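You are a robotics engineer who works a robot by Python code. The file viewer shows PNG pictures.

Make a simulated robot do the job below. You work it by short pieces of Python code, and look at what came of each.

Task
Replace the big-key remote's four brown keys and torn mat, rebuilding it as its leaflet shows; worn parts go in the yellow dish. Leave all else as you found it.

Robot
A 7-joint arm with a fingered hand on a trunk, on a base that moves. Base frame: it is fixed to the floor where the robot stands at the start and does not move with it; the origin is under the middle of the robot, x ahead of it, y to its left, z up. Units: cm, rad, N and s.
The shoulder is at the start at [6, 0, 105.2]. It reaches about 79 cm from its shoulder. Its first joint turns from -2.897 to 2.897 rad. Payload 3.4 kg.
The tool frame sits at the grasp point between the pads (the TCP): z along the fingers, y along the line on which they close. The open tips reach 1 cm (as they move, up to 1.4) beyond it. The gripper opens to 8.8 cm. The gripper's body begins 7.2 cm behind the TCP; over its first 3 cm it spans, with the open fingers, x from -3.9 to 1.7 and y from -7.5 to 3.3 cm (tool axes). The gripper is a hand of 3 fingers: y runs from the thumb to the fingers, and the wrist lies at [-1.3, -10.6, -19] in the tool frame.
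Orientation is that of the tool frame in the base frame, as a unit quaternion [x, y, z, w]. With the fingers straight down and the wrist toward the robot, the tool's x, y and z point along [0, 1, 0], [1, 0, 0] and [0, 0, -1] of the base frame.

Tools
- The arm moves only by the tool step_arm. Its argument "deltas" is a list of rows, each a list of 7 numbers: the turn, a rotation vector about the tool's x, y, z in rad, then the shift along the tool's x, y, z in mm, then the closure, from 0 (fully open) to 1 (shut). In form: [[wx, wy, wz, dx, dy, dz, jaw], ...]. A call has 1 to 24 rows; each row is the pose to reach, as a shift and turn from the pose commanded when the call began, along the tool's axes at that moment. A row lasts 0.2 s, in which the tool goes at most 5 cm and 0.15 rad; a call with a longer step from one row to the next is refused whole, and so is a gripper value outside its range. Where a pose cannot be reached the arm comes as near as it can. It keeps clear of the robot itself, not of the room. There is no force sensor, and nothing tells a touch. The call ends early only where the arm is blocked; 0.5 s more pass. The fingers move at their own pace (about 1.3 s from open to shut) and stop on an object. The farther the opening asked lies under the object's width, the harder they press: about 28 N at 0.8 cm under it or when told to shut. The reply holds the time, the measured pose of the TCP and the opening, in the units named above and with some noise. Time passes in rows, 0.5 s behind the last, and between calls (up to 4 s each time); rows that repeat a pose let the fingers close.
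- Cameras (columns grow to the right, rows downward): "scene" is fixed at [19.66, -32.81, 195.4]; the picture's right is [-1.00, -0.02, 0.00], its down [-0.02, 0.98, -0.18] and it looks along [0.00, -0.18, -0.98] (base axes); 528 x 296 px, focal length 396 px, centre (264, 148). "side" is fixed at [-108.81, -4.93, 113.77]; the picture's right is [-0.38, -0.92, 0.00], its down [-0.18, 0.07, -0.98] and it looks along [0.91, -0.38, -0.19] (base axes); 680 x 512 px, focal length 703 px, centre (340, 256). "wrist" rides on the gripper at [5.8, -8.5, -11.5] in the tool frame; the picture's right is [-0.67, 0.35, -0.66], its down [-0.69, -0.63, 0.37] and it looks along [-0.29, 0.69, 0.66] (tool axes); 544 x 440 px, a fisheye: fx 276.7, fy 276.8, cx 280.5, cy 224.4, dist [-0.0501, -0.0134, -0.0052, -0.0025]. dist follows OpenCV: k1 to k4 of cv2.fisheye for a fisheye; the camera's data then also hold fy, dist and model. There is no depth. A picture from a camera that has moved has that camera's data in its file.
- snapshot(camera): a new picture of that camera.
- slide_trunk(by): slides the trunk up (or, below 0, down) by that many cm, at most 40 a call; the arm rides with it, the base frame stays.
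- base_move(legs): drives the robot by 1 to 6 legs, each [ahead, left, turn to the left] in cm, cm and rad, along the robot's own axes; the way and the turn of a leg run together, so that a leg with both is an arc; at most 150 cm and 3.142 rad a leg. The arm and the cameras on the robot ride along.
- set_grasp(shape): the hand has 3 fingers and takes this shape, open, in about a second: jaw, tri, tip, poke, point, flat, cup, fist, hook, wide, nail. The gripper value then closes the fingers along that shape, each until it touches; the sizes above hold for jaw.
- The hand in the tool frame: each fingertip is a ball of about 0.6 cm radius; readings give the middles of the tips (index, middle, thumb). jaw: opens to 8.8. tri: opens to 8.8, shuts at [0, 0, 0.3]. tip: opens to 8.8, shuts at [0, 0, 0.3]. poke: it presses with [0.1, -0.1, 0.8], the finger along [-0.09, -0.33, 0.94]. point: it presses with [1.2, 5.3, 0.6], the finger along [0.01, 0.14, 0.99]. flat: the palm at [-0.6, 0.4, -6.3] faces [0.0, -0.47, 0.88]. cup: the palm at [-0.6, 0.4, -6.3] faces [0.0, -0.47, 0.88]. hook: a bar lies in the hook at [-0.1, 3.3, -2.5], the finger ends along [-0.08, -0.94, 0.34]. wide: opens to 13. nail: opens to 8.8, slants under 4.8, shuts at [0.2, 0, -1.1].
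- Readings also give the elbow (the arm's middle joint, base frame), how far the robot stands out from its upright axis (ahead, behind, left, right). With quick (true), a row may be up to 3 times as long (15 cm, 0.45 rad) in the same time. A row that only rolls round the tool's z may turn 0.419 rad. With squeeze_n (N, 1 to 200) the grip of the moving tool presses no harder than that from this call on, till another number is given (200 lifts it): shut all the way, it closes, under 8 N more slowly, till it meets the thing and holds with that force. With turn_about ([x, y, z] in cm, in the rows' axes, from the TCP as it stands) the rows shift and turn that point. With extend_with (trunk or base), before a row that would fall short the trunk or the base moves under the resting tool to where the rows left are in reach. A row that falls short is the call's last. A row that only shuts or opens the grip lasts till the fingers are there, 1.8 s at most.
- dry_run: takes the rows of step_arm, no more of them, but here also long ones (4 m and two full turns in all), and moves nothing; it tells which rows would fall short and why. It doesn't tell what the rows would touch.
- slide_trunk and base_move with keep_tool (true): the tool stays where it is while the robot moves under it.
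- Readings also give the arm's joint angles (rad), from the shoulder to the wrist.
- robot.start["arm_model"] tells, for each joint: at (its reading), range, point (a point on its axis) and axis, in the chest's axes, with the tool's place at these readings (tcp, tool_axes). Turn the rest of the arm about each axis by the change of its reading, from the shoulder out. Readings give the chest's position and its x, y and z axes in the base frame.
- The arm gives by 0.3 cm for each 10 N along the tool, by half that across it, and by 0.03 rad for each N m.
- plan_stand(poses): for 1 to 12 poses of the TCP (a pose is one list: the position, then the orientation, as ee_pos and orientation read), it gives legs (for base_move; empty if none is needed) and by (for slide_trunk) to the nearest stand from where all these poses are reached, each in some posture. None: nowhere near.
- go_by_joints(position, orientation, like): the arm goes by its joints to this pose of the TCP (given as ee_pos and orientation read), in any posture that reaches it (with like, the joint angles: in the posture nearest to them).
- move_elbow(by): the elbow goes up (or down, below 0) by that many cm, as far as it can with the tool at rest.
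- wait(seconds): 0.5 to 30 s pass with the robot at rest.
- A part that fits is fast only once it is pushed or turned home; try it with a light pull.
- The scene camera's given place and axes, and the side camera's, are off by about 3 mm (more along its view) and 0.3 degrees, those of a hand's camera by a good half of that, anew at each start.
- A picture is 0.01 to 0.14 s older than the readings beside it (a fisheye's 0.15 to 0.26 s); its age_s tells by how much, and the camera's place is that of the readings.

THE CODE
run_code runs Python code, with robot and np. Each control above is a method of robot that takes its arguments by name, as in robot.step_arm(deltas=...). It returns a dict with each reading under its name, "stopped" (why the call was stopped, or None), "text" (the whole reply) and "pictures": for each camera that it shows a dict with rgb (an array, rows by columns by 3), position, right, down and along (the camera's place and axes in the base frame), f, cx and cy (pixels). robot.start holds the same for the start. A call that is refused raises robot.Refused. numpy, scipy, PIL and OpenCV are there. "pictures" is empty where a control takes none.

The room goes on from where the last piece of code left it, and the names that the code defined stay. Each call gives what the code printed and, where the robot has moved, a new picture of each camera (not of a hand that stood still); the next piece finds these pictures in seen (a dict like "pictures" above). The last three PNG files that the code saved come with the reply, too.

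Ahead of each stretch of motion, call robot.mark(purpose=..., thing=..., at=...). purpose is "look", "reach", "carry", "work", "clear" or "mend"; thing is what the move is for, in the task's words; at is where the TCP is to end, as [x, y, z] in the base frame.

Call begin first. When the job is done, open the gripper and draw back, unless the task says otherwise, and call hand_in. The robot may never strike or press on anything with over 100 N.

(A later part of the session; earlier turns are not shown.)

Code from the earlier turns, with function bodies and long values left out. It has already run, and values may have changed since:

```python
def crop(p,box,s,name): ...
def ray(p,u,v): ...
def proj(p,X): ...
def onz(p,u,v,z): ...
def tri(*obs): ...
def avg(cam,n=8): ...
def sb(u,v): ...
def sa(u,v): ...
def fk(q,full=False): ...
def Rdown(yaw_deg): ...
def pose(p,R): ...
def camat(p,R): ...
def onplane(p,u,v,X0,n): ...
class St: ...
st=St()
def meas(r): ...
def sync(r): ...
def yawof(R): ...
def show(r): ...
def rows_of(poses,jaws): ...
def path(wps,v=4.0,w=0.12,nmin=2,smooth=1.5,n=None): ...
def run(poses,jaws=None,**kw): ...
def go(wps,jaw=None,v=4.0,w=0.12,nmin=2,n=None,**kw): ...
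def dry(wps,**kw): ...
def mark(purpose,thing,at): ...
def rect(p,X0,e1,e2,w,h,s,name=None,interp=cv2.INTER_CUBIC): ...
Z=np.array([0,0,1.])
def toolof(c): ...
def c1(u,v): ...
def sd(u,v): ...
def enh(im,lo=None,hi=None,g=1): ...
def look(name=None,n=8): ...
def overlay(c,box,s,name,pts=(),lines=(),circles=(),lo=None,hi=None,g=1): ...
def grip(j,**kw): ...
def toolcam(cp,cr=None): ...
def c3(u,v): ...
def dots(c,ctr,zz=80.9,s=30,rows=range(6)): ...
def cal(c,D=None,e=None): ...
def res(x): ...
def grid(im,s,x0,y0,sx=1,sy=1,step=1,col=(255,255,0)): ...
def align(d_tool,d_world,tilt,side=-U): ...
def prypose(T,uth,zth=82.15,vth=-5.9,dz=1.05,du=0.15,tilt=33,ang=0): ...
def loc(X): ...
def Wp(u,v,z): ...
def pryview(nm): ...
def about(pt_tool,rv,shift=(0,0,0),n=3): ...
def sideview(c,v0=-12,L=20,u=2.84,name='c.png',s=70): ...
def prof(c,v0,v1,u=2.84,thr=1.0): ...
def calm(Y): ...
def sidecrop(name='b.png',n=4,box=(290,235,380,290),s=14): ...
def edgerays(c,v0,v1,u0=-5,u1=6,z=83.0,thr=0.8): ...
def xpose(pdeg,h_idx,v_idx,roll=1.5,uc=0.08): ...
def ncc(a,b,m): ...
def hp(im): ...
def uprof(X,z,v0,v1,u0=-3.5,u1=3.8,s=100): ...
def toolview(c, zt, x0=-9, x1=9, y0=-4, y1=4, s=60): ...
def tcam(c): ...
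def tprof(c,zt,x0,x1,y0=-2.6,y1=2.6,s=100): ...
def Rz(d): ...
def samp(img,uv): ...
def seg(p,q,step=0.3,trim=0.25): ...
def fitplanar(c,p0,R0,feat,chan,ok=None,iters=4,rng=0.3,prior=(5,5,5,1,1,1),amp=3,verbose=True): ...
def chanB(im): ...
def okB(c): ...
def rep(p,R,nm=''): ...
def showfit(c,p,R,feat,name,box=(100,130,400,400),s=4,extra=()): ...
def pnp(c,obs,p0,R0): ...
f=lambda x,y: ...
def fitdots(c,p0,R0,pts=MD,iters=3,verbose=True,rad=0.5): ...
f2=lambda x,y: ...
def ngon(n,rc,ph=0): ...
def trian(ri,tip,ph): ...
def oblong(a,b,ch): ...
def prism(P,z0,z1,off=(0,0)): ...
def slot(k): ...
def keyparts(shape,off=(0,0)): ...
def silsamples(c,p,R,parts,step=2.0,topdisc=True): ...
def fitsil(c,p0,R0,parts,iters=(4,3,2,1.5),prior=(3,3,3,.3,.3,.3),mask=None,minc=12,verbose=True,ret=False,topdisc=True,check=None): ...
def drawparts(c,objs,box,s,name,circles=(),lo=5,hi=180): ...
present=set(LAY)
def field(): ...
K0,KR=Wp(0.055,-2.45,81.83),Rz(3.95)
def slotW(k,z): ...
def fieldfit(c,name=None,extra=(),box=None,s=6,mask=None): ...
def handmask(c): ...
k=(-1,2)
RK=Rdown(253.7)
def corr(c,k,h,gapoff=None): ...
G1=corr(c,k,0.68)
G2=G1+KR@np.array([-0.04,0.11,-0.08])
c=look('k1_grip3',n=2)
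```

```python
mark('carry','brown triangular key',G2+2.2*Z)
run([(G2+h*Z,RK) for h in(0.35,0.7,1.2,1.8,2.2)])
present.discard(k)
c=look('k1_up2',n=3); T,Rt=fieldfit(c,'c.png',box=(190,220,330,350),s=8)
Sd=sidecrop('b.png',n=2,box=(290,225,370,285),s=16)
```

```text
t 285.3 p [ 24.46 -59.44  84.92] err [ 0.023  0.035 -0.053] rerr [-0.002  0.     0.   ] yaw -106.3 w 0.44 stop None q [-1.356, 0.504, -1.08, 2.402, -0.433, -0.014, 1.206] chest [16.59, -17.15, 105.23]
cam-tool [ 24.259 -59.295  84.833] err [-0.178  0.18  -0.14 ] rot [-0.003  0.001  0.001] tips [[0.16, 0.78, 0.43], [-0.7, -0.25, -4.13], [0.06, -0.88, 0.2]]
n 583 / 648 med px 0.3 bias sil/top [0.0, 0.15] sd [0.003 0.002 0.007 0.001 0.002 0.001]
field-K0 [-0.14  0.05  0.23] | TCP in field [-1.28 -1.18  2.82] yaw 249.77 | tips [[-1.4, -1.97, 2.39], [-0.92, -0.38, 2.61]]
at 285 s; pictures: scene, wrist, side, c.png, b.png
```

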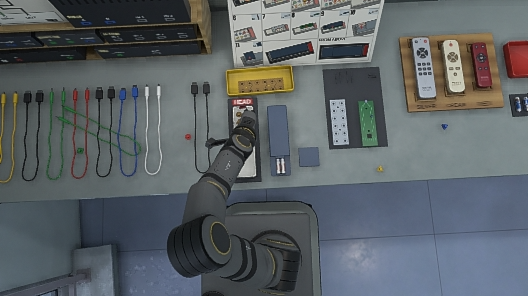

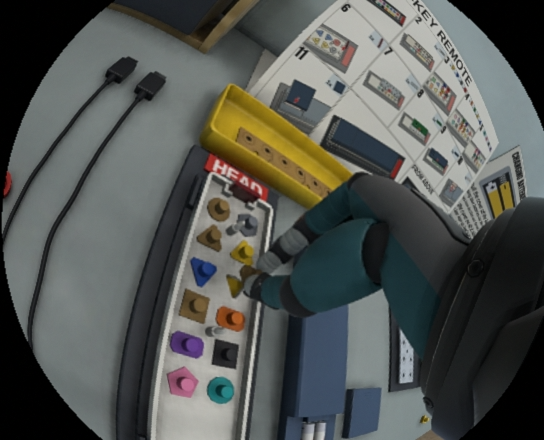

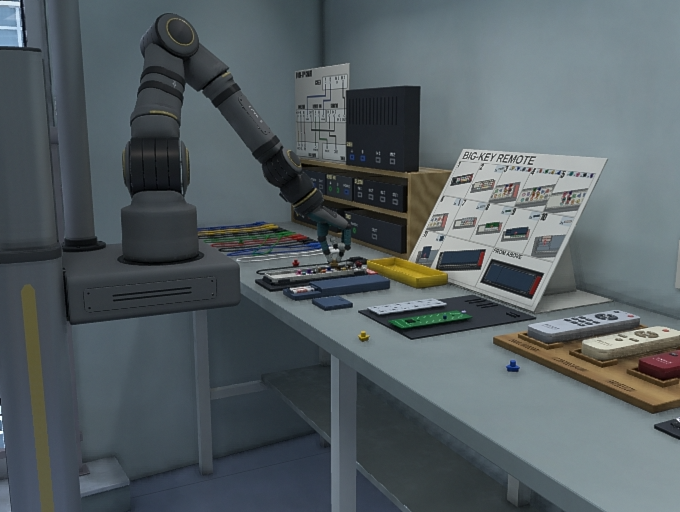

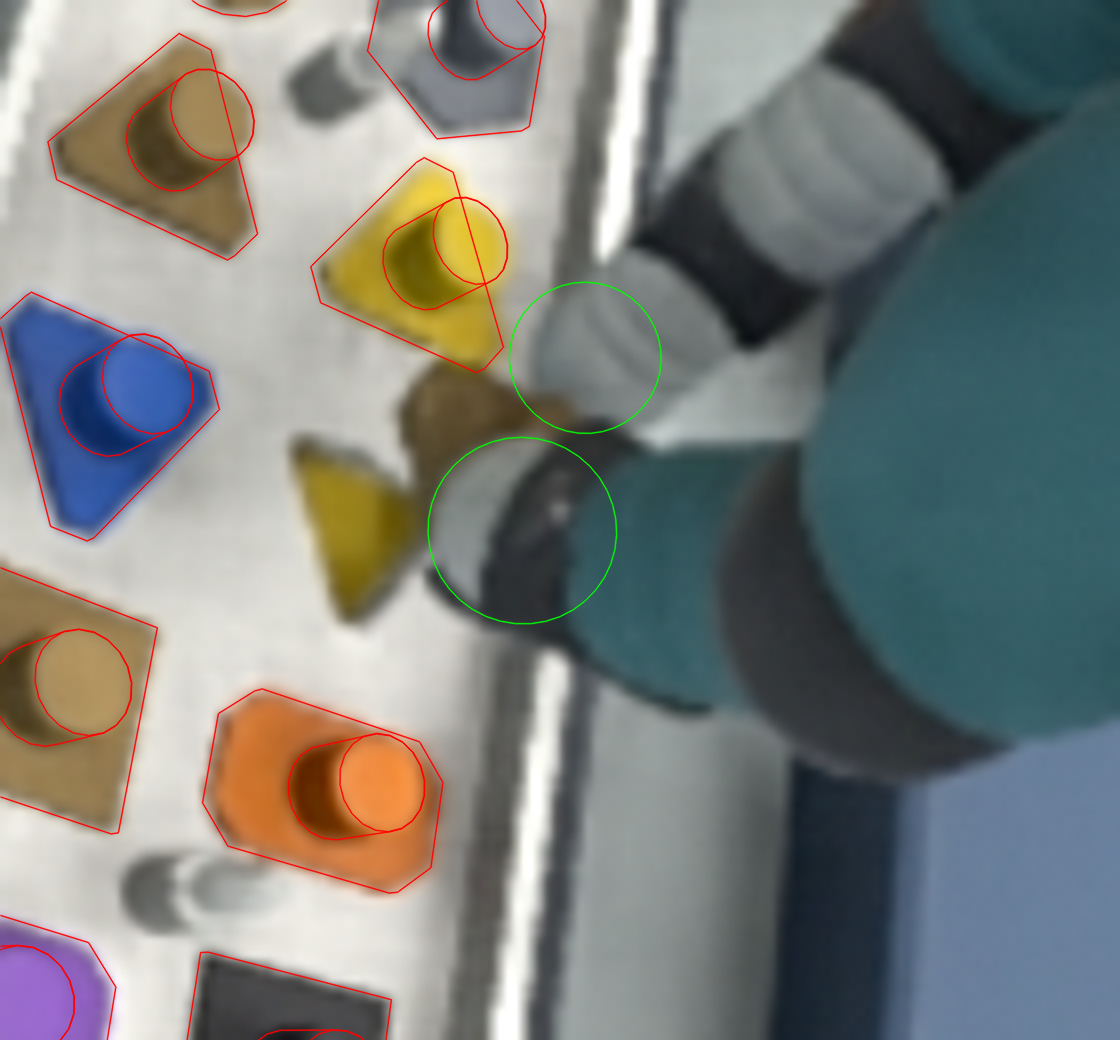

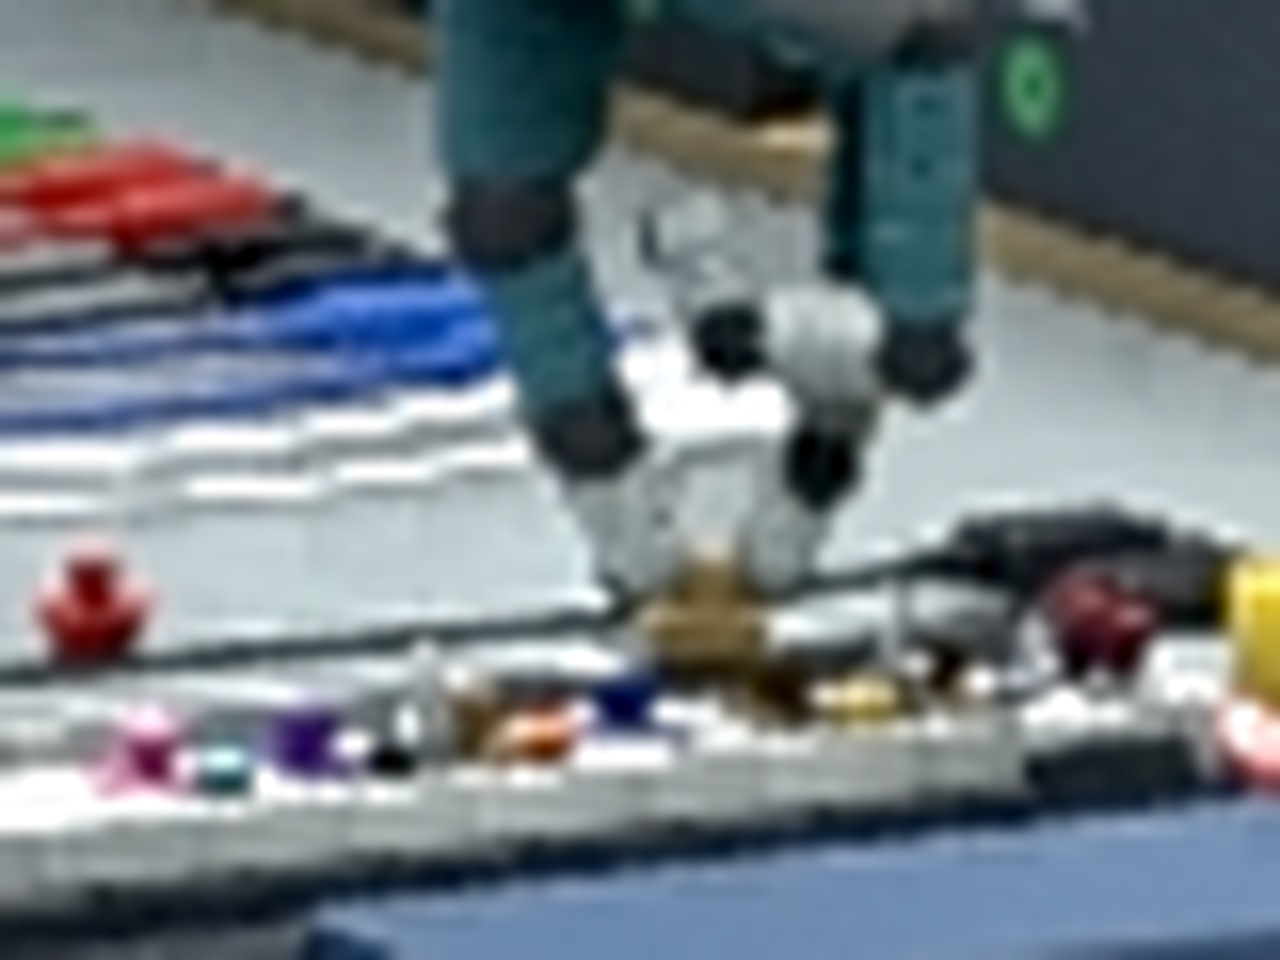

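```python
def todish(u,v,z,R,name,R2=None):
    P=Wp(u,v,z); l=loc(st.p); mark('carry',name,P)
    R2=R if R2 is None else R2
    go([(Wp(l[0]*0.9+u*0.1,l[1]*0.85+v*0.15,86.0),R),(Wp(u,v+1.8,85.4),R2),(P,R2)],v=2.2,w=0.1)
    c=look(None,n=1); print('w',st.last['width']); mark('clear',name,P); grip(0.80)
    return c
def tokey(k,R,name,j=0.84,z=84.4,off=(0,0)):
    P=slotW(k,z)+np.r_[off,0]; l=loc(st.p); lk=loc(P); mark('reach',name,slotW(k,82.9))
    ps=path([(Wp(l[0],l[1]+0.8,84.9),st.R),(Wp(lk[0],lk[1]-1.5,85.6),R),(P,R)],v=2.4,w=0.11)
    run(ps,list(np.interp(np.arange(len(ps)),[0,2,3],[st.jaw,st.jaw,j])))
def corr2(c,k,h=1.0,pt=(0.03,-0.05)):
    T,Rt=c['Tf']; cur=T+Rt@np.array([pt[0],pt[1],0]); d=np.r_[slot(k),h]-cur; print('corr',d.round(2)); return c['cmd'][0]+KR@d
cd=todish(2.2,-17.2,82.35,RK,'brown triangular key')
k=(1,3)
tokey(k,RK,'brown square key')
c=look('k2_above',n=3); T,Rt=fieldfit(c,'a.png',box=(130,170,370,400),s=5)
crop(enh(c['rgbf'],5,180,0.8),(150,60,380,220),5,'b.png')
G=corr2(c,k)
```

```text
t 287.8 p [ 28.83 -72.67  82.15] err [ 0.041  0.059 -0.2  ] rerr [-0.002  0.     0.   ] yaw -106.3 w 0.44 stop None q [-0.71, 0.756, -0.499, 1.775, -0.457, 0.195, 1.173] chest [16.59, -17.19, 105.23]
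cam-tool [ 28.733 -72.675  82.188] err [-0.056  0.054 -0.162] rot [-0.003 -0.001  0.001] tips [[0.16, 0.78, 0.43], [-0.7, -0.25, -4.13], [0.06, -0.88, 0.2]]
w 0.44
t 288.8 p [ 28.83 -72.66  82.16] err [ 0.041  0.069 -0.19 ] rerr [-0.002  0.     0.   ] yaw -106.3 w 1.7 stop None q [-0.712, 0.754, -0.501, 1.777, -0.457, 0.194, 1.173] chest [16.59, -17.19, 105.23]
t 291.3 p [ 26.89 -56.92  84.22] err [ 0.026 -0.01  -0.18 ] rerr [-0.004  0.001  0.   ] yaw -106.3 w 1.43 stop None q [-1.56, 0.548, -1.152, 2.461, -0.497, 0.0, 1.407] chest [16.6, -17.14, 105.23]
cam-tool [ 26.722 -56.819  84.22 ] err [-0.142  0.091 -0.18 ] rot [-0.004  0.002 -0.   ] tips [[-0.06, 1.3, 0.27], [-0.64, -0.31, -4.0], [-0.02, -1.41, 0.22]]
n 378 / 601 med px 0.29 bias sil/top [0.09, 0.0] sd [0.006 0.004 0.009 0.001 0.002 0.001]
field-K0 [-0.13  0.04 -0.16] | TCP in field [1.32 1.16 2.55] yaw 249.84 | tips [[0.81, -0.04, 2.29], [1.79, 2.49, 2.32]]
corr [-0.11 -0.04 -1.55]
at 291 s; pictures: scene, wrist, side, a.png, b.png
```

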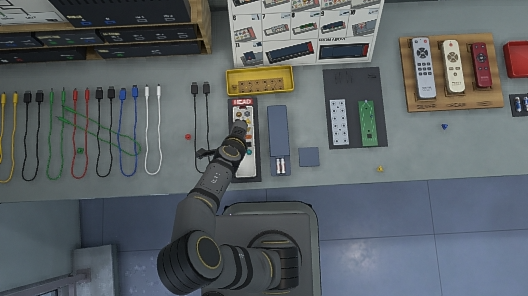

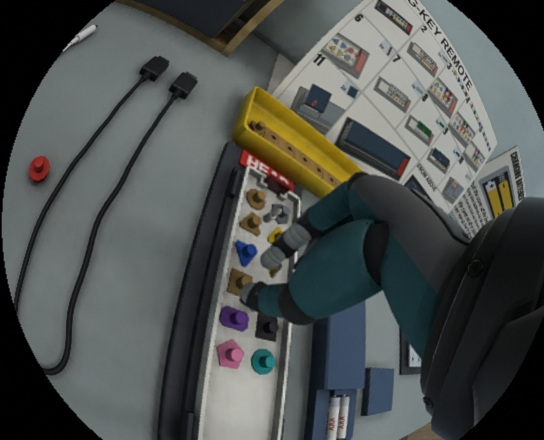

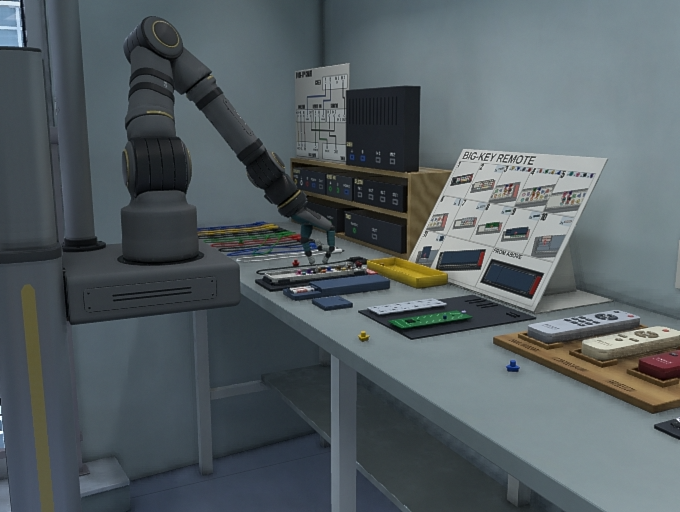

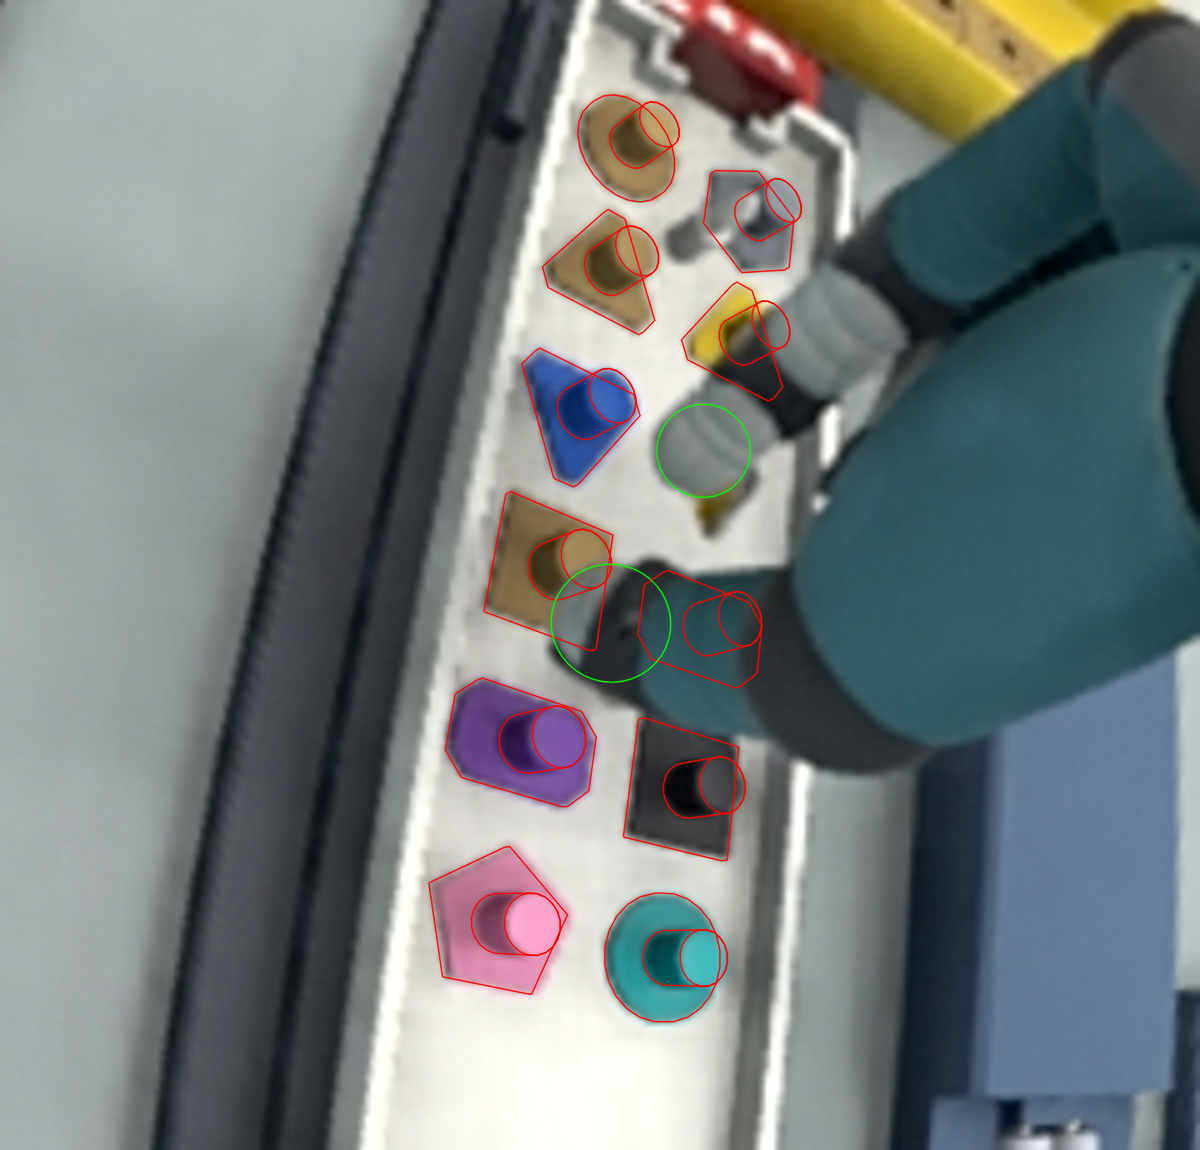

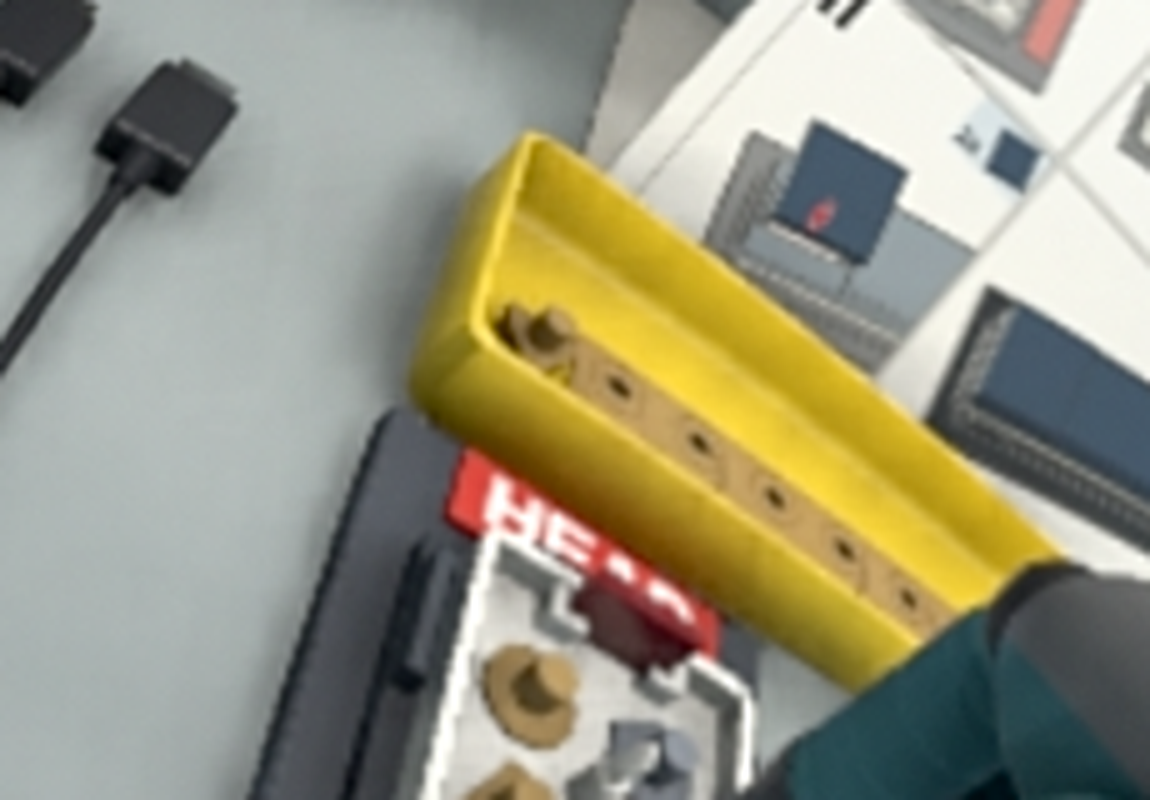

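```python
def pickkey(G,R,name,tag,k=None,j=0.94,up=2.2):
    mark('reach',name,G)
    run([(G+h*Z,R) for h in(1.0,0.5,0.15,0)])
    grip(j,squeeze_n=1)
    c=look(tag+'_grip',n=1)
    if k is not None: fieldfit(c,'a.png',box=(200,230,330,340),s=8)
    mark('carry',name,G+up*Z)
    run([(G+h*Z,R) for h in(0.08,0.18,0.4,0.8,1.4,up-0.3,up)])
    c=look(tag+'_up',n=3)
    if k is not None: present.discard(k); fieldfit(c,'c.png',box=(190,220,330,350),s=8)
    return c
c=pickkey(G,RK,'brown square key','k2',k)
Sd=sidecrop('b.png',n=2,box=(280,225,360,285),s=16)
```

```text
t 292.7 p [ 26.61 -56.91  82.79] err [-0.144  0.05  -0.061] rerr [-0.002  0.     0.   ] yaw -106.3 w 1.42 stop None q [-1.503, 0.614, -1.087, 2.452, -0.473, -0.056, 1.422] chest [16.6, -17.14, 105.23]
t 294.2 p [ 26.61 -56.9   82.79] err [-0.144  0.06  -0.061] rerr [-0.002  0.     0.   ] yaw -106.3 w 0.61 stop None q [-1.503, 0.614, -1.087, 2.452, -0.473, -0.056, 1.422] chest [16.6, -17.14, 105.23]
cam-tool [ 26.487 -56.865  82.822] err [-0.267  0.095 -0.029] rot [-0.005 -0.     0.   ] tips [[0.12, 0.93, 0.33], [-0.64, -0.31, -4.0], [0.07, -1.05, 0.38]]
n 335 / 632 med px 0.3 bias sil/top [0.0, -0.15] sd [0.006 0.004 0.008 0.001 0.002 0.001]
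field-K0 [-0.22  0.04  0.02] | TCP in field [1.16 1.15 0.96] yaw 249.64 | tips [[0.94, 0.24, 0.63], [1.59, 2.11, 0.57]]
t 297.8 p [ 26.69 -56.88  84.96] err [-0.064  0.08  -0.091] rerr [-0.002  0.     0.   ] yaw -106.3 w 0.54 stop None q [-1.578, 0.515, -1.178, 2.457, -0.499, 0.028, 1.382] chest [16.59, -17.14, 105.23]
cam-tool [ 26.542 -56.886  85.062] err [-0.212  0.074  0.011] rot [-0.003 -0.     0.001] tips [[0.12, 0.93, 0.33], [-0.64, -0.31, -4.0], [0.03, -0.98, 0.32]]
n 373 / 532 med px 0.3 bias sil/top [0.0, 0.05] sd [0.006 0.005 0.01  0.001 0.002 0.001]
field-K0 [-0.28  0.03 -0.03] | TCP in field [1.28 1.15 3.21] yaw 249.62 | tips [[1.07, 0.24, 2.88], [1.65, 2.06, 2.89]]
at 298 s; pictures: scene, wrist, side, a.png, c.png, b.png
```

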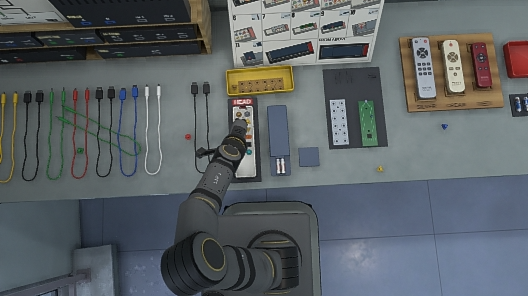

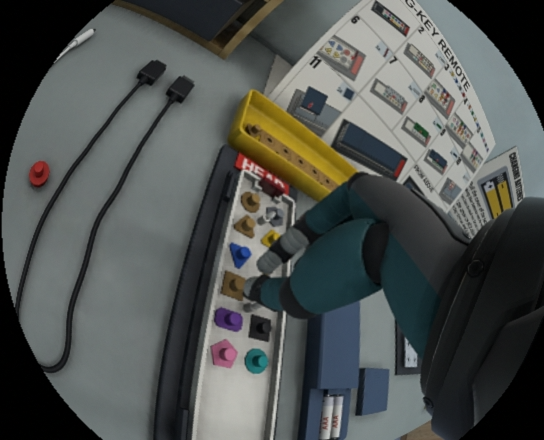

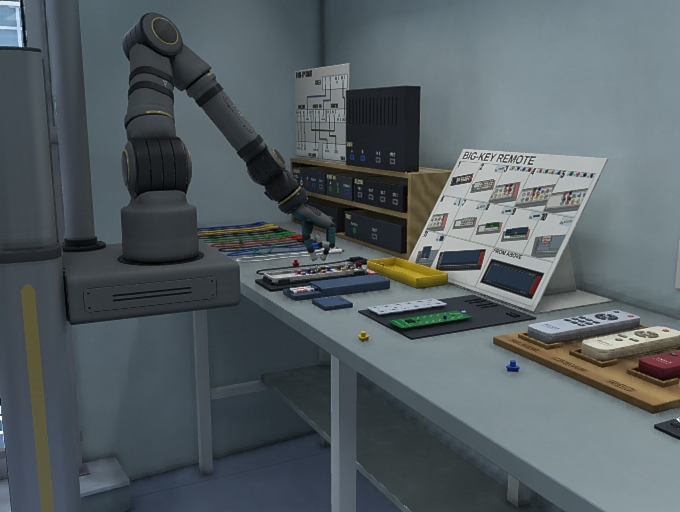

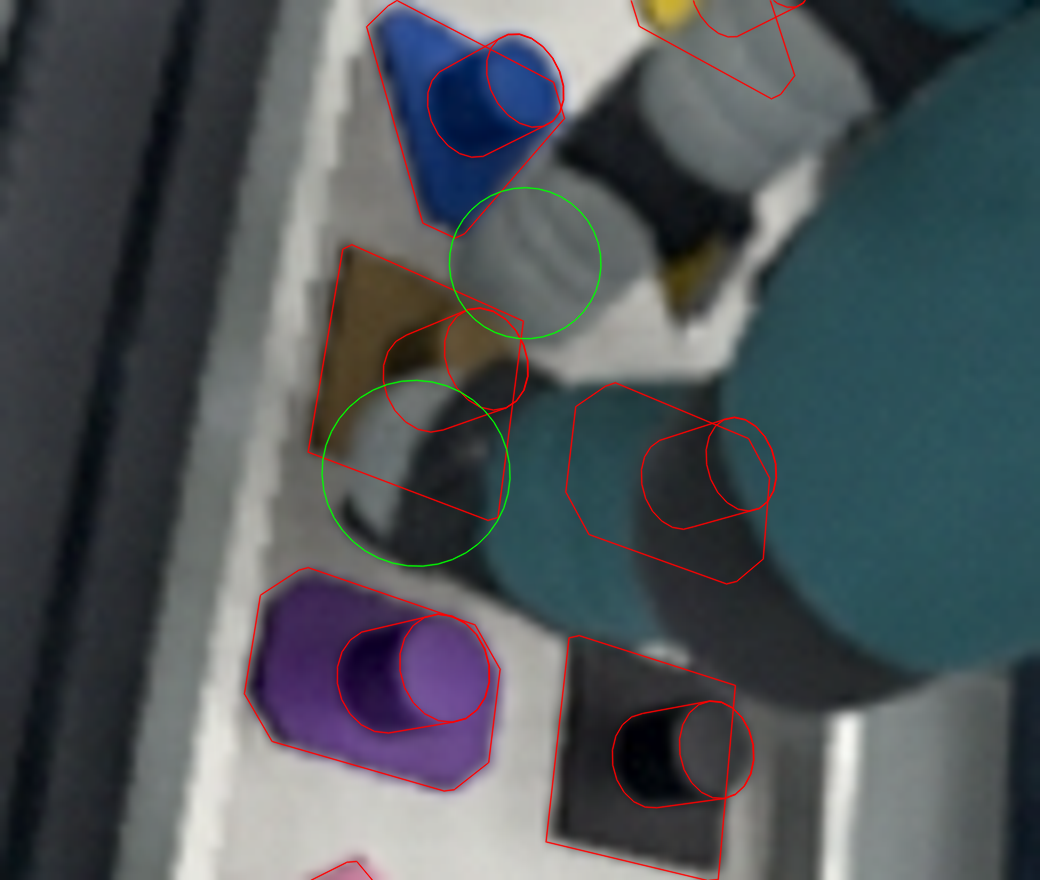

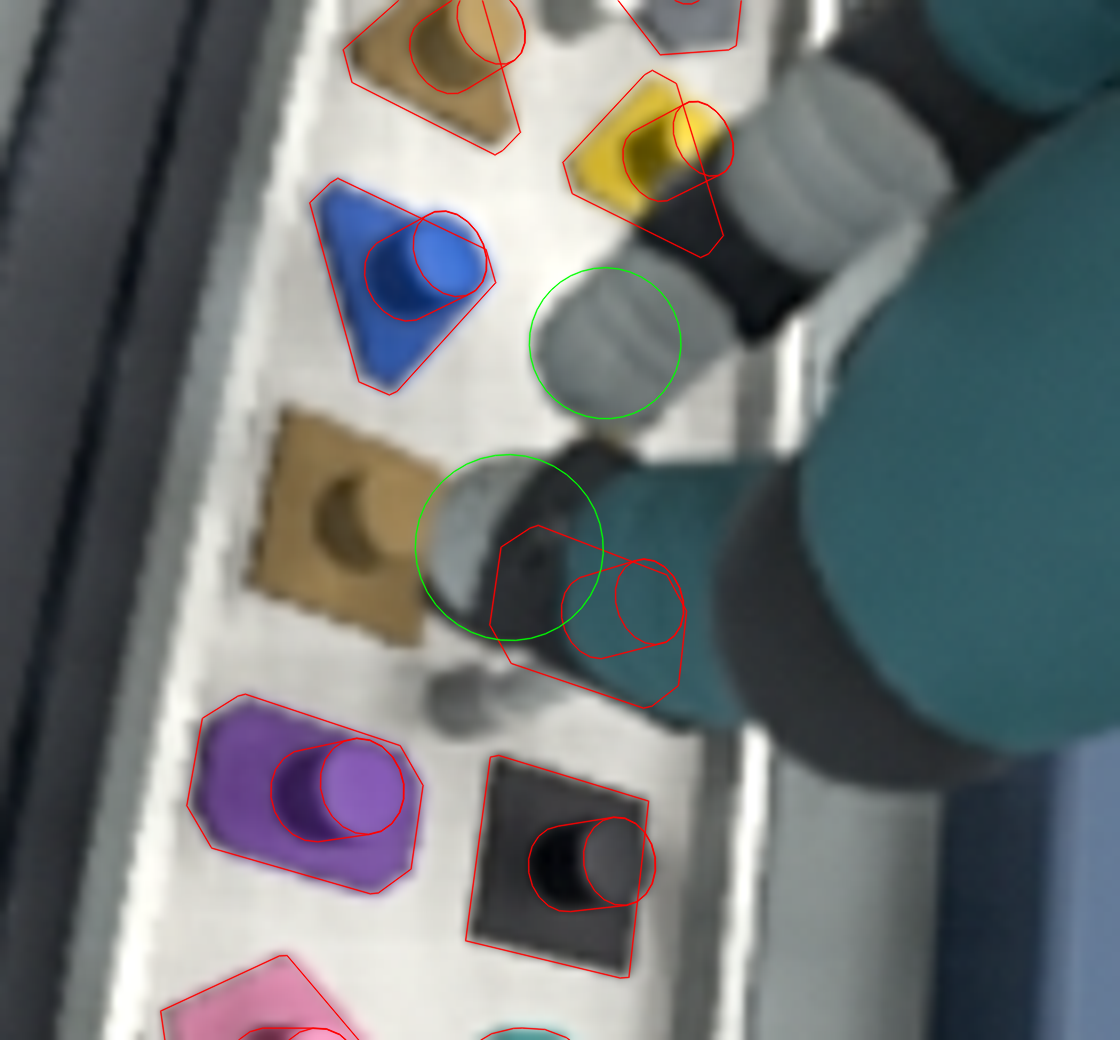

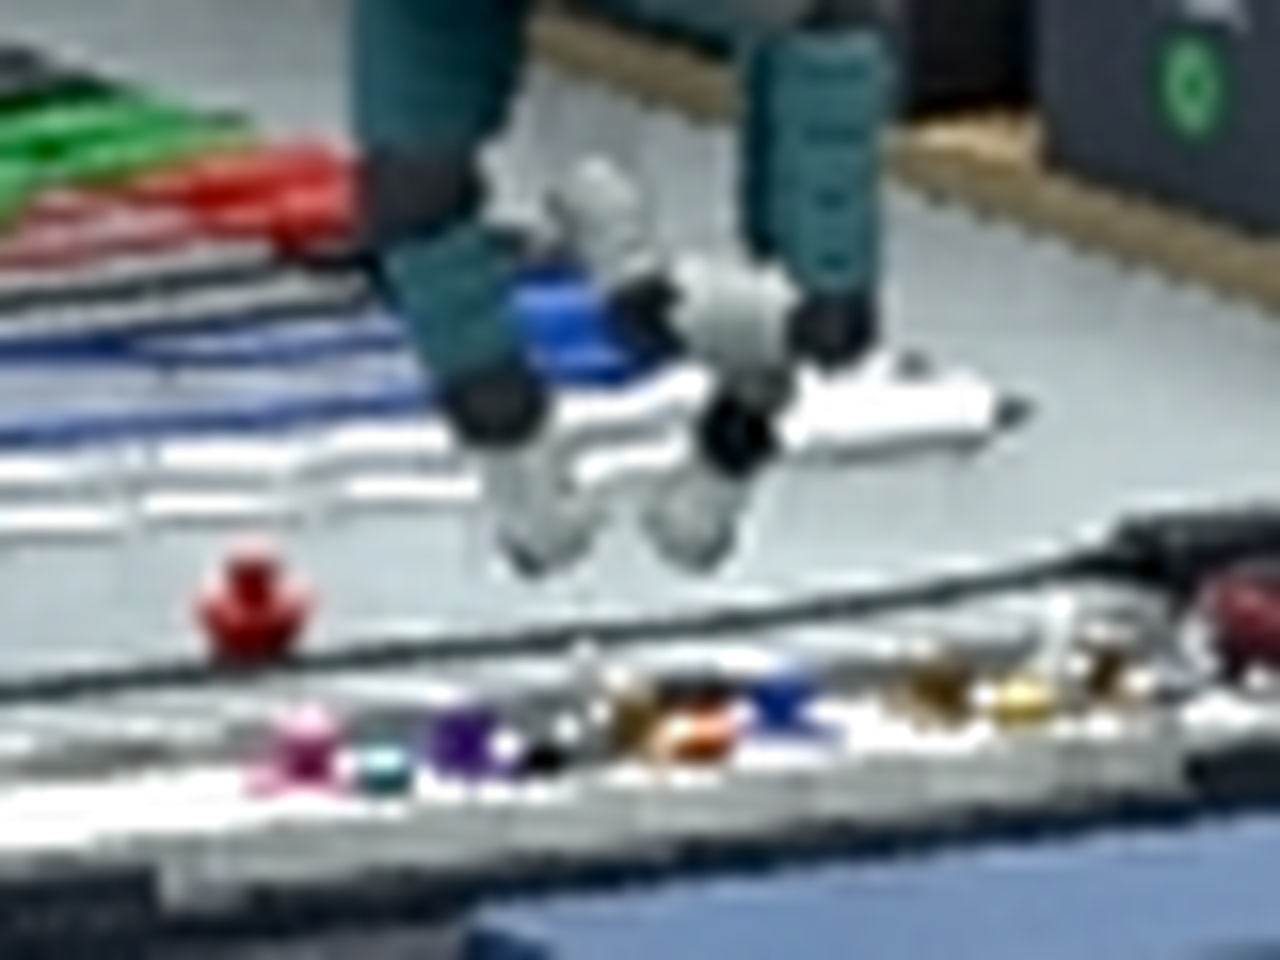

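```python
present.add(k)
G=G+KR@np.array([0.03,0,0.02])
mark('mend','brown square key',G)
run([(G+h*Z,RK) for h in(2.1,1.8,1.3,0.8,0.35,0.08,0)],0.85)
grip(0.965,squeeze_n=1)
c=look('k2_grip2',n=1); fieldfit(c,'a.png',box=(200,230,330,340),s=8)
sep=c['tips'][0][1]-c['tips'][2][1]; print('sep',sep)
if 1.35<sep<1.82:
    mark('carry','brown square key',G+2.2*Z)
    run([(G+h*Z,RK) for h in(0.1,0.3,0.7,1.3,1.9,2.2)])
    c=look('k2_up2',n=3); present.discard(k); fieldfit(c,'c.png',box=(190,220,330,350),s=8)
Sd=sidecrop('b.png',n=2,box=(280,225,360,285),s=16)
```

```text
t 299.6 p [ 26.72 -56.93  82.77] err [-0.064  0.028 -0.101] rerr [-0.004  0.001  0.   ] yaw -106.3 w 1.24 stop None q [-1.503, 0.613, -1.086, 2.449, -0.459, -0.051, 1.41] chest [16.6, -17.14, 105.24]
t 301.2 p [ 26.7  -56.91  82.72] err [-0.084  0.048 -0.151] rerr [-0.002  0.     0.   ] yaw -106.3 w 0.42 stop None q [-1.501, 0.614, -1.084, 2.449, -0.459, -0.052, 1.41] chest [16.6, -17.14, 105.23]
cam-tool [ 26.661 -56.868  82.784] err [-0.123  0.09  -0.087] rot [-0.004 -0.    -0.001] tips [[0.13, 0.71, 0.32], [-0.64, -0.31, -4.0], [-0.02, -0.96, 0.31]]
n 329 / 627 med px 0.29 bias sil/top [-0.0, -0.1] sd [0.006 0.004 0.008 0.001 0.002 0.001]
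field-K0 [-0.18  0.07 -0.06] | TCP in field [1.25 1.11 0.98] yaw 249.58 | tips [[1.12, 0.39, 0.67], [1.56, 2.01, 0.67]]
sep 1.67
t 303.6 p [ 26.72 -56.89  84.98] err [-0.064  0.068 -0.091] rerr [-0.004  0.001  0.   ] yaw -106.3 w 0.48 stop None q [-1.574, 0.517, -1.176, 2.457, -0.487, 0.024, 1.368] chest [16.59, -17.14, 105.23]
cam-tool [ 26.585 -56.962  84.946] err [-0.199 -0.004 -0.126] rot [-0.003  0.001 -0.   ] tips [[0.13, 0.71, 0.32], [-0.68, -0.29, -4.15], [-0.02, -0.96, 0.31]]
n 372 / 534 med px 0.29 bias sil/top [0.0, 0.09] sd [0.006 0.004 0.01  0.001 0.002 0.001]
field-K0 [-0.17  0.07  0.08] | TCP in field [1.2  1.07 3.06] yaw 249.62 | tips [[1.07, 0.36, 2.74], [1.51, 1.98, 2.74]]
at 304 s; pictures: scene, wrist, side, a.png, c.png, b.png
```

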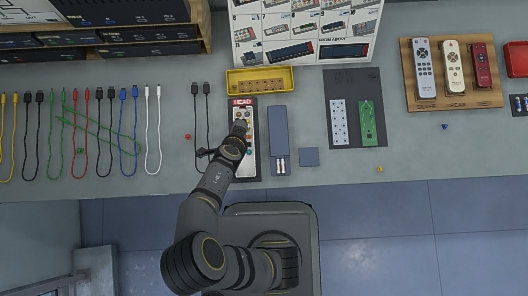

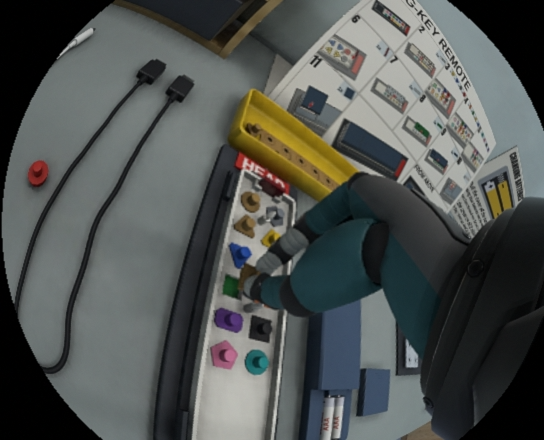

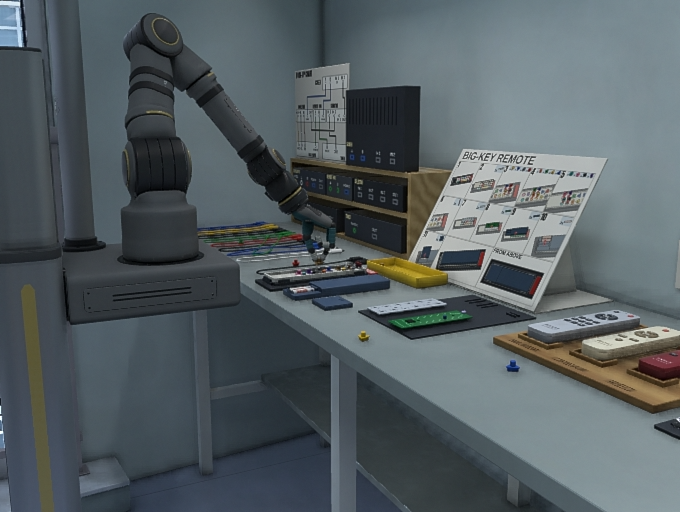

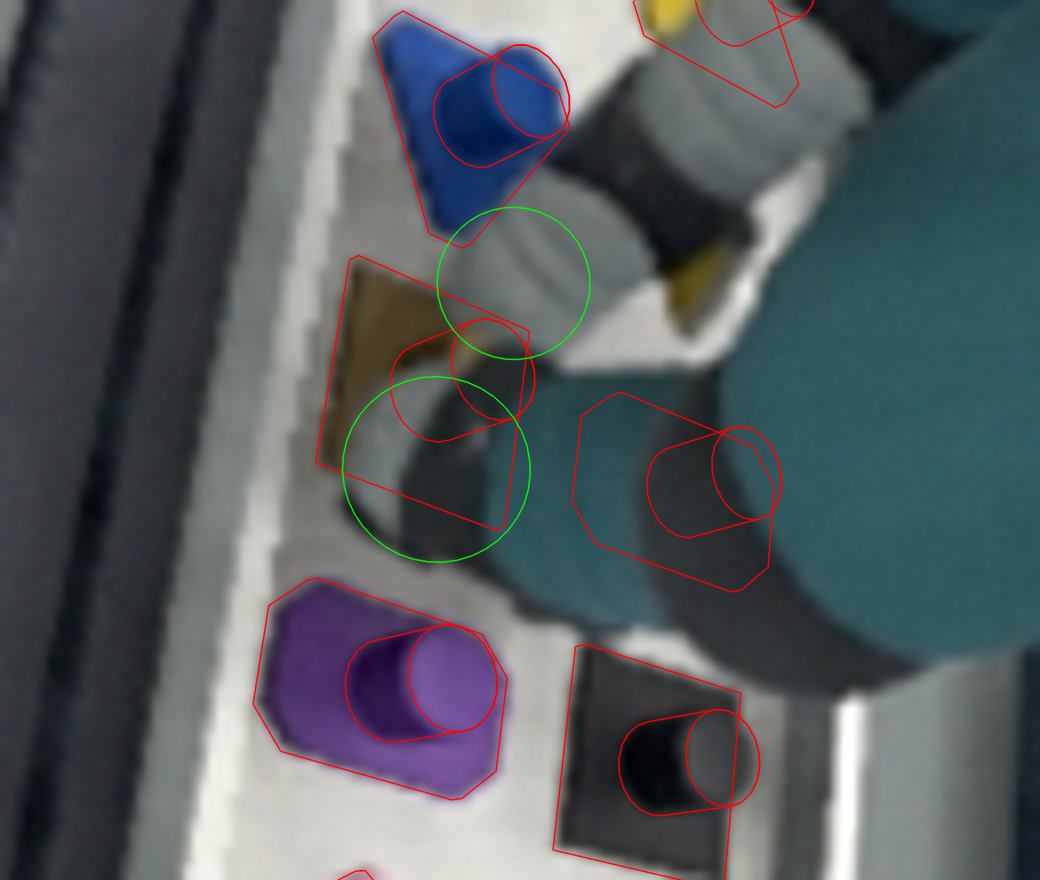

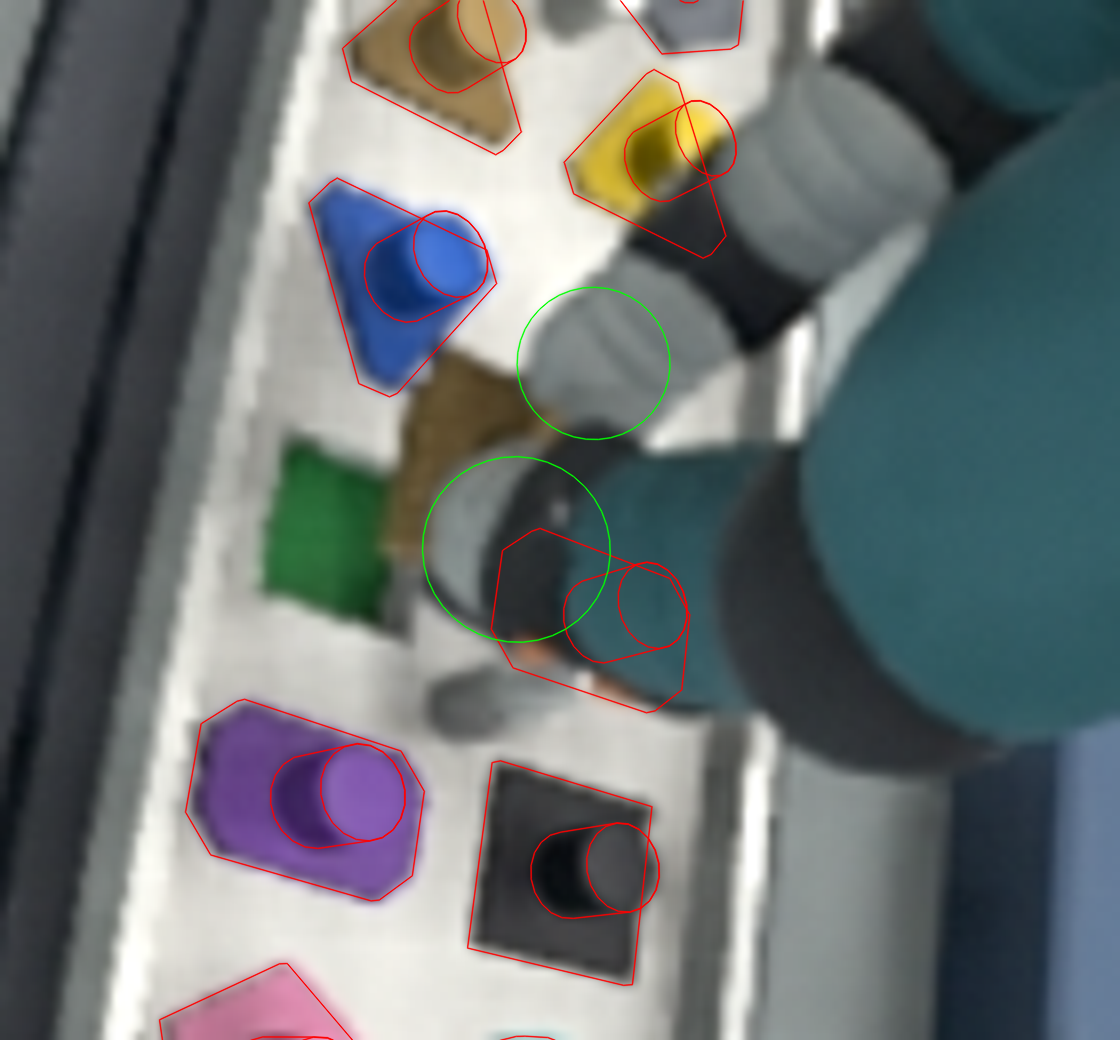

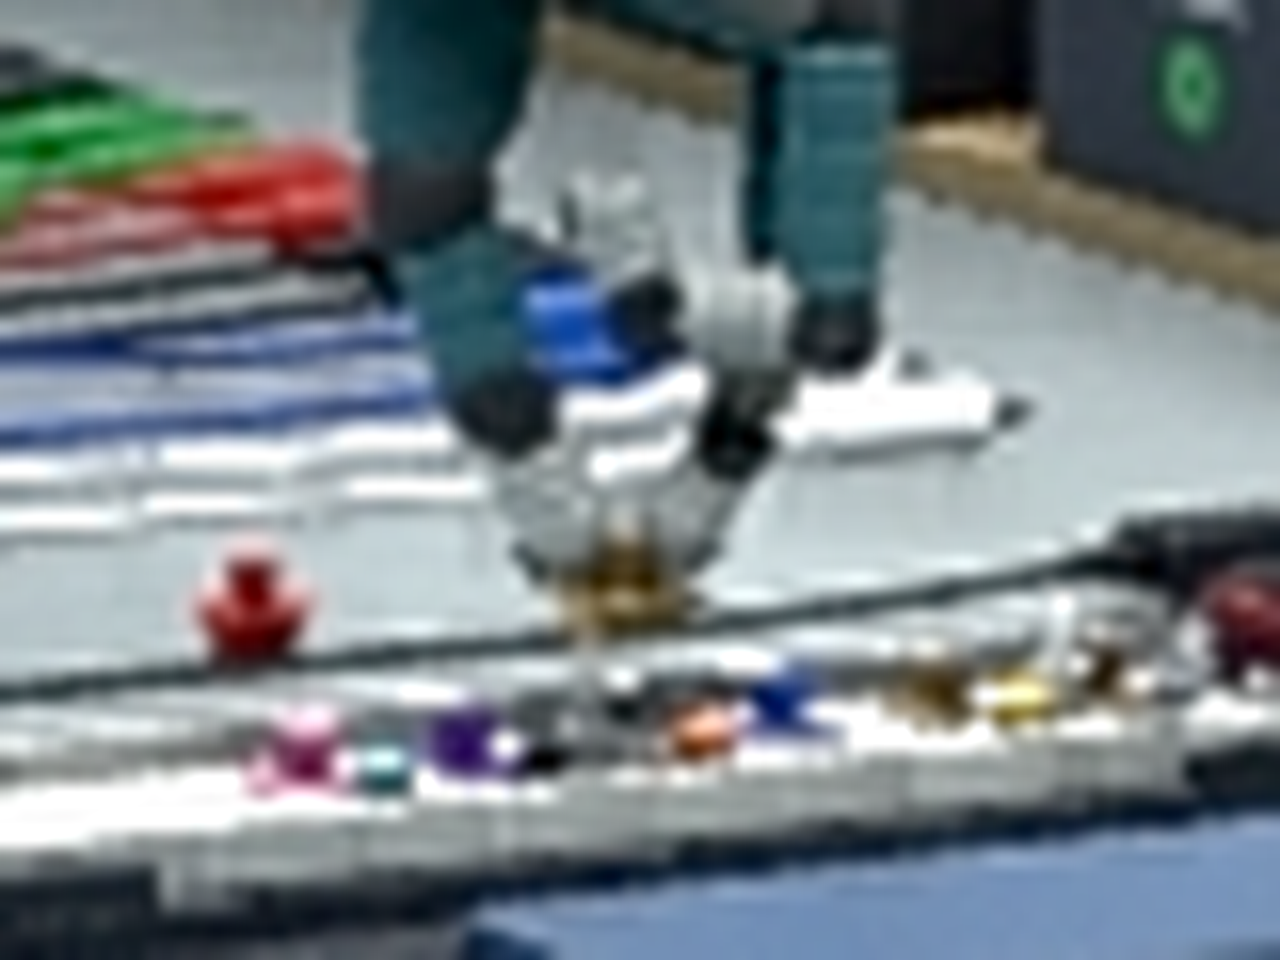

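```python
cd=todish(2.2,-19.7,82.35,RK,'brown square key',R2=Rdown(268))
k=(1,1); RK2=Rdown(293.7)
tokey(k,RK2,'brown triangular key')
c=look('k3_above',n=3); T,Rt=fieldfit(c,'a.png',box=(100,170,370,420),s=5)
crop(enh(c['rgbf'],5,180,0.8),(200,60,430,220),5,'b.png')
G=corr2(c,k,pt=(0.05,-0.07))
```

```text
t 306.5 p [ 28.98 -75.25  82.24] err [ 0.03  -0.026 -0.11 ] rerr [ 0.002  0.004 -0.003] yaw -91.8 w 0.48 stop None q [-0.403, 0.744, -0.223, 1.691, -0.504, 0.122, 0.841] chest [16.58, -17.19, 105.23]
cam-tool [ 28.915 -75.353  82.151] err [-0.035 -0.128 -0.199] rot [ 0.002  0.003 -0.003] tips [[0.13, 0.71, 0.32], [-0.68, -0.29, -4.15], [-0.02, -0.96, 0.31]]
w 0.48
t 307.9 p [ 28.94 -75.23  82.23] err [-0.01  -0.006 -0.12 ] rerr [ 0.     0.004 -0.003] yaw -91.8 w 1.55 stop None q [-0.403, 0.744, -0.225, 1.693, -0.504, 0.122, 0.843] chest [16.58, -17.19, 105.23]
t 310.3 p [ 27.06 -61.5   84.21] err [-0.122  0.019 -0.19 ] rerr [ 0.    -0.002 -0.001] yaw -66.2 w 1.24 stop None q [0.065, 0.333, 0.195, 2.311, -0.688, -0.155, 0.44] chest [16.57, -17.17, 105.23]
cam-tool [ 26.91  -61.424  84.037] err [-0.272  0.096 -0.363] rot [ 0.002 -0.002 -0.002] tips [[0.02, 1.29, 0.33], [-0.8, -0.32, -3.97], [-0.01, -1.36, 0.26]]
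n 437 / 613 med px 0.3 bias sil/top [-0.1, 0.2] sd [0.003 0.003 0.007 0.001 0.002 0.001]
field-K0 [-0.19  0.13 -0.19] | TCP in field [ 1.23 -3.54  2.48] yaw 289.53 | tips [[1.68, -4.75, 2.15], [0.76, -2.26, 2.22]]
corr [-0.01 -0.01 -1.48]
at 310 s; pictures: scene, wrist, side, a.png, b.png
```

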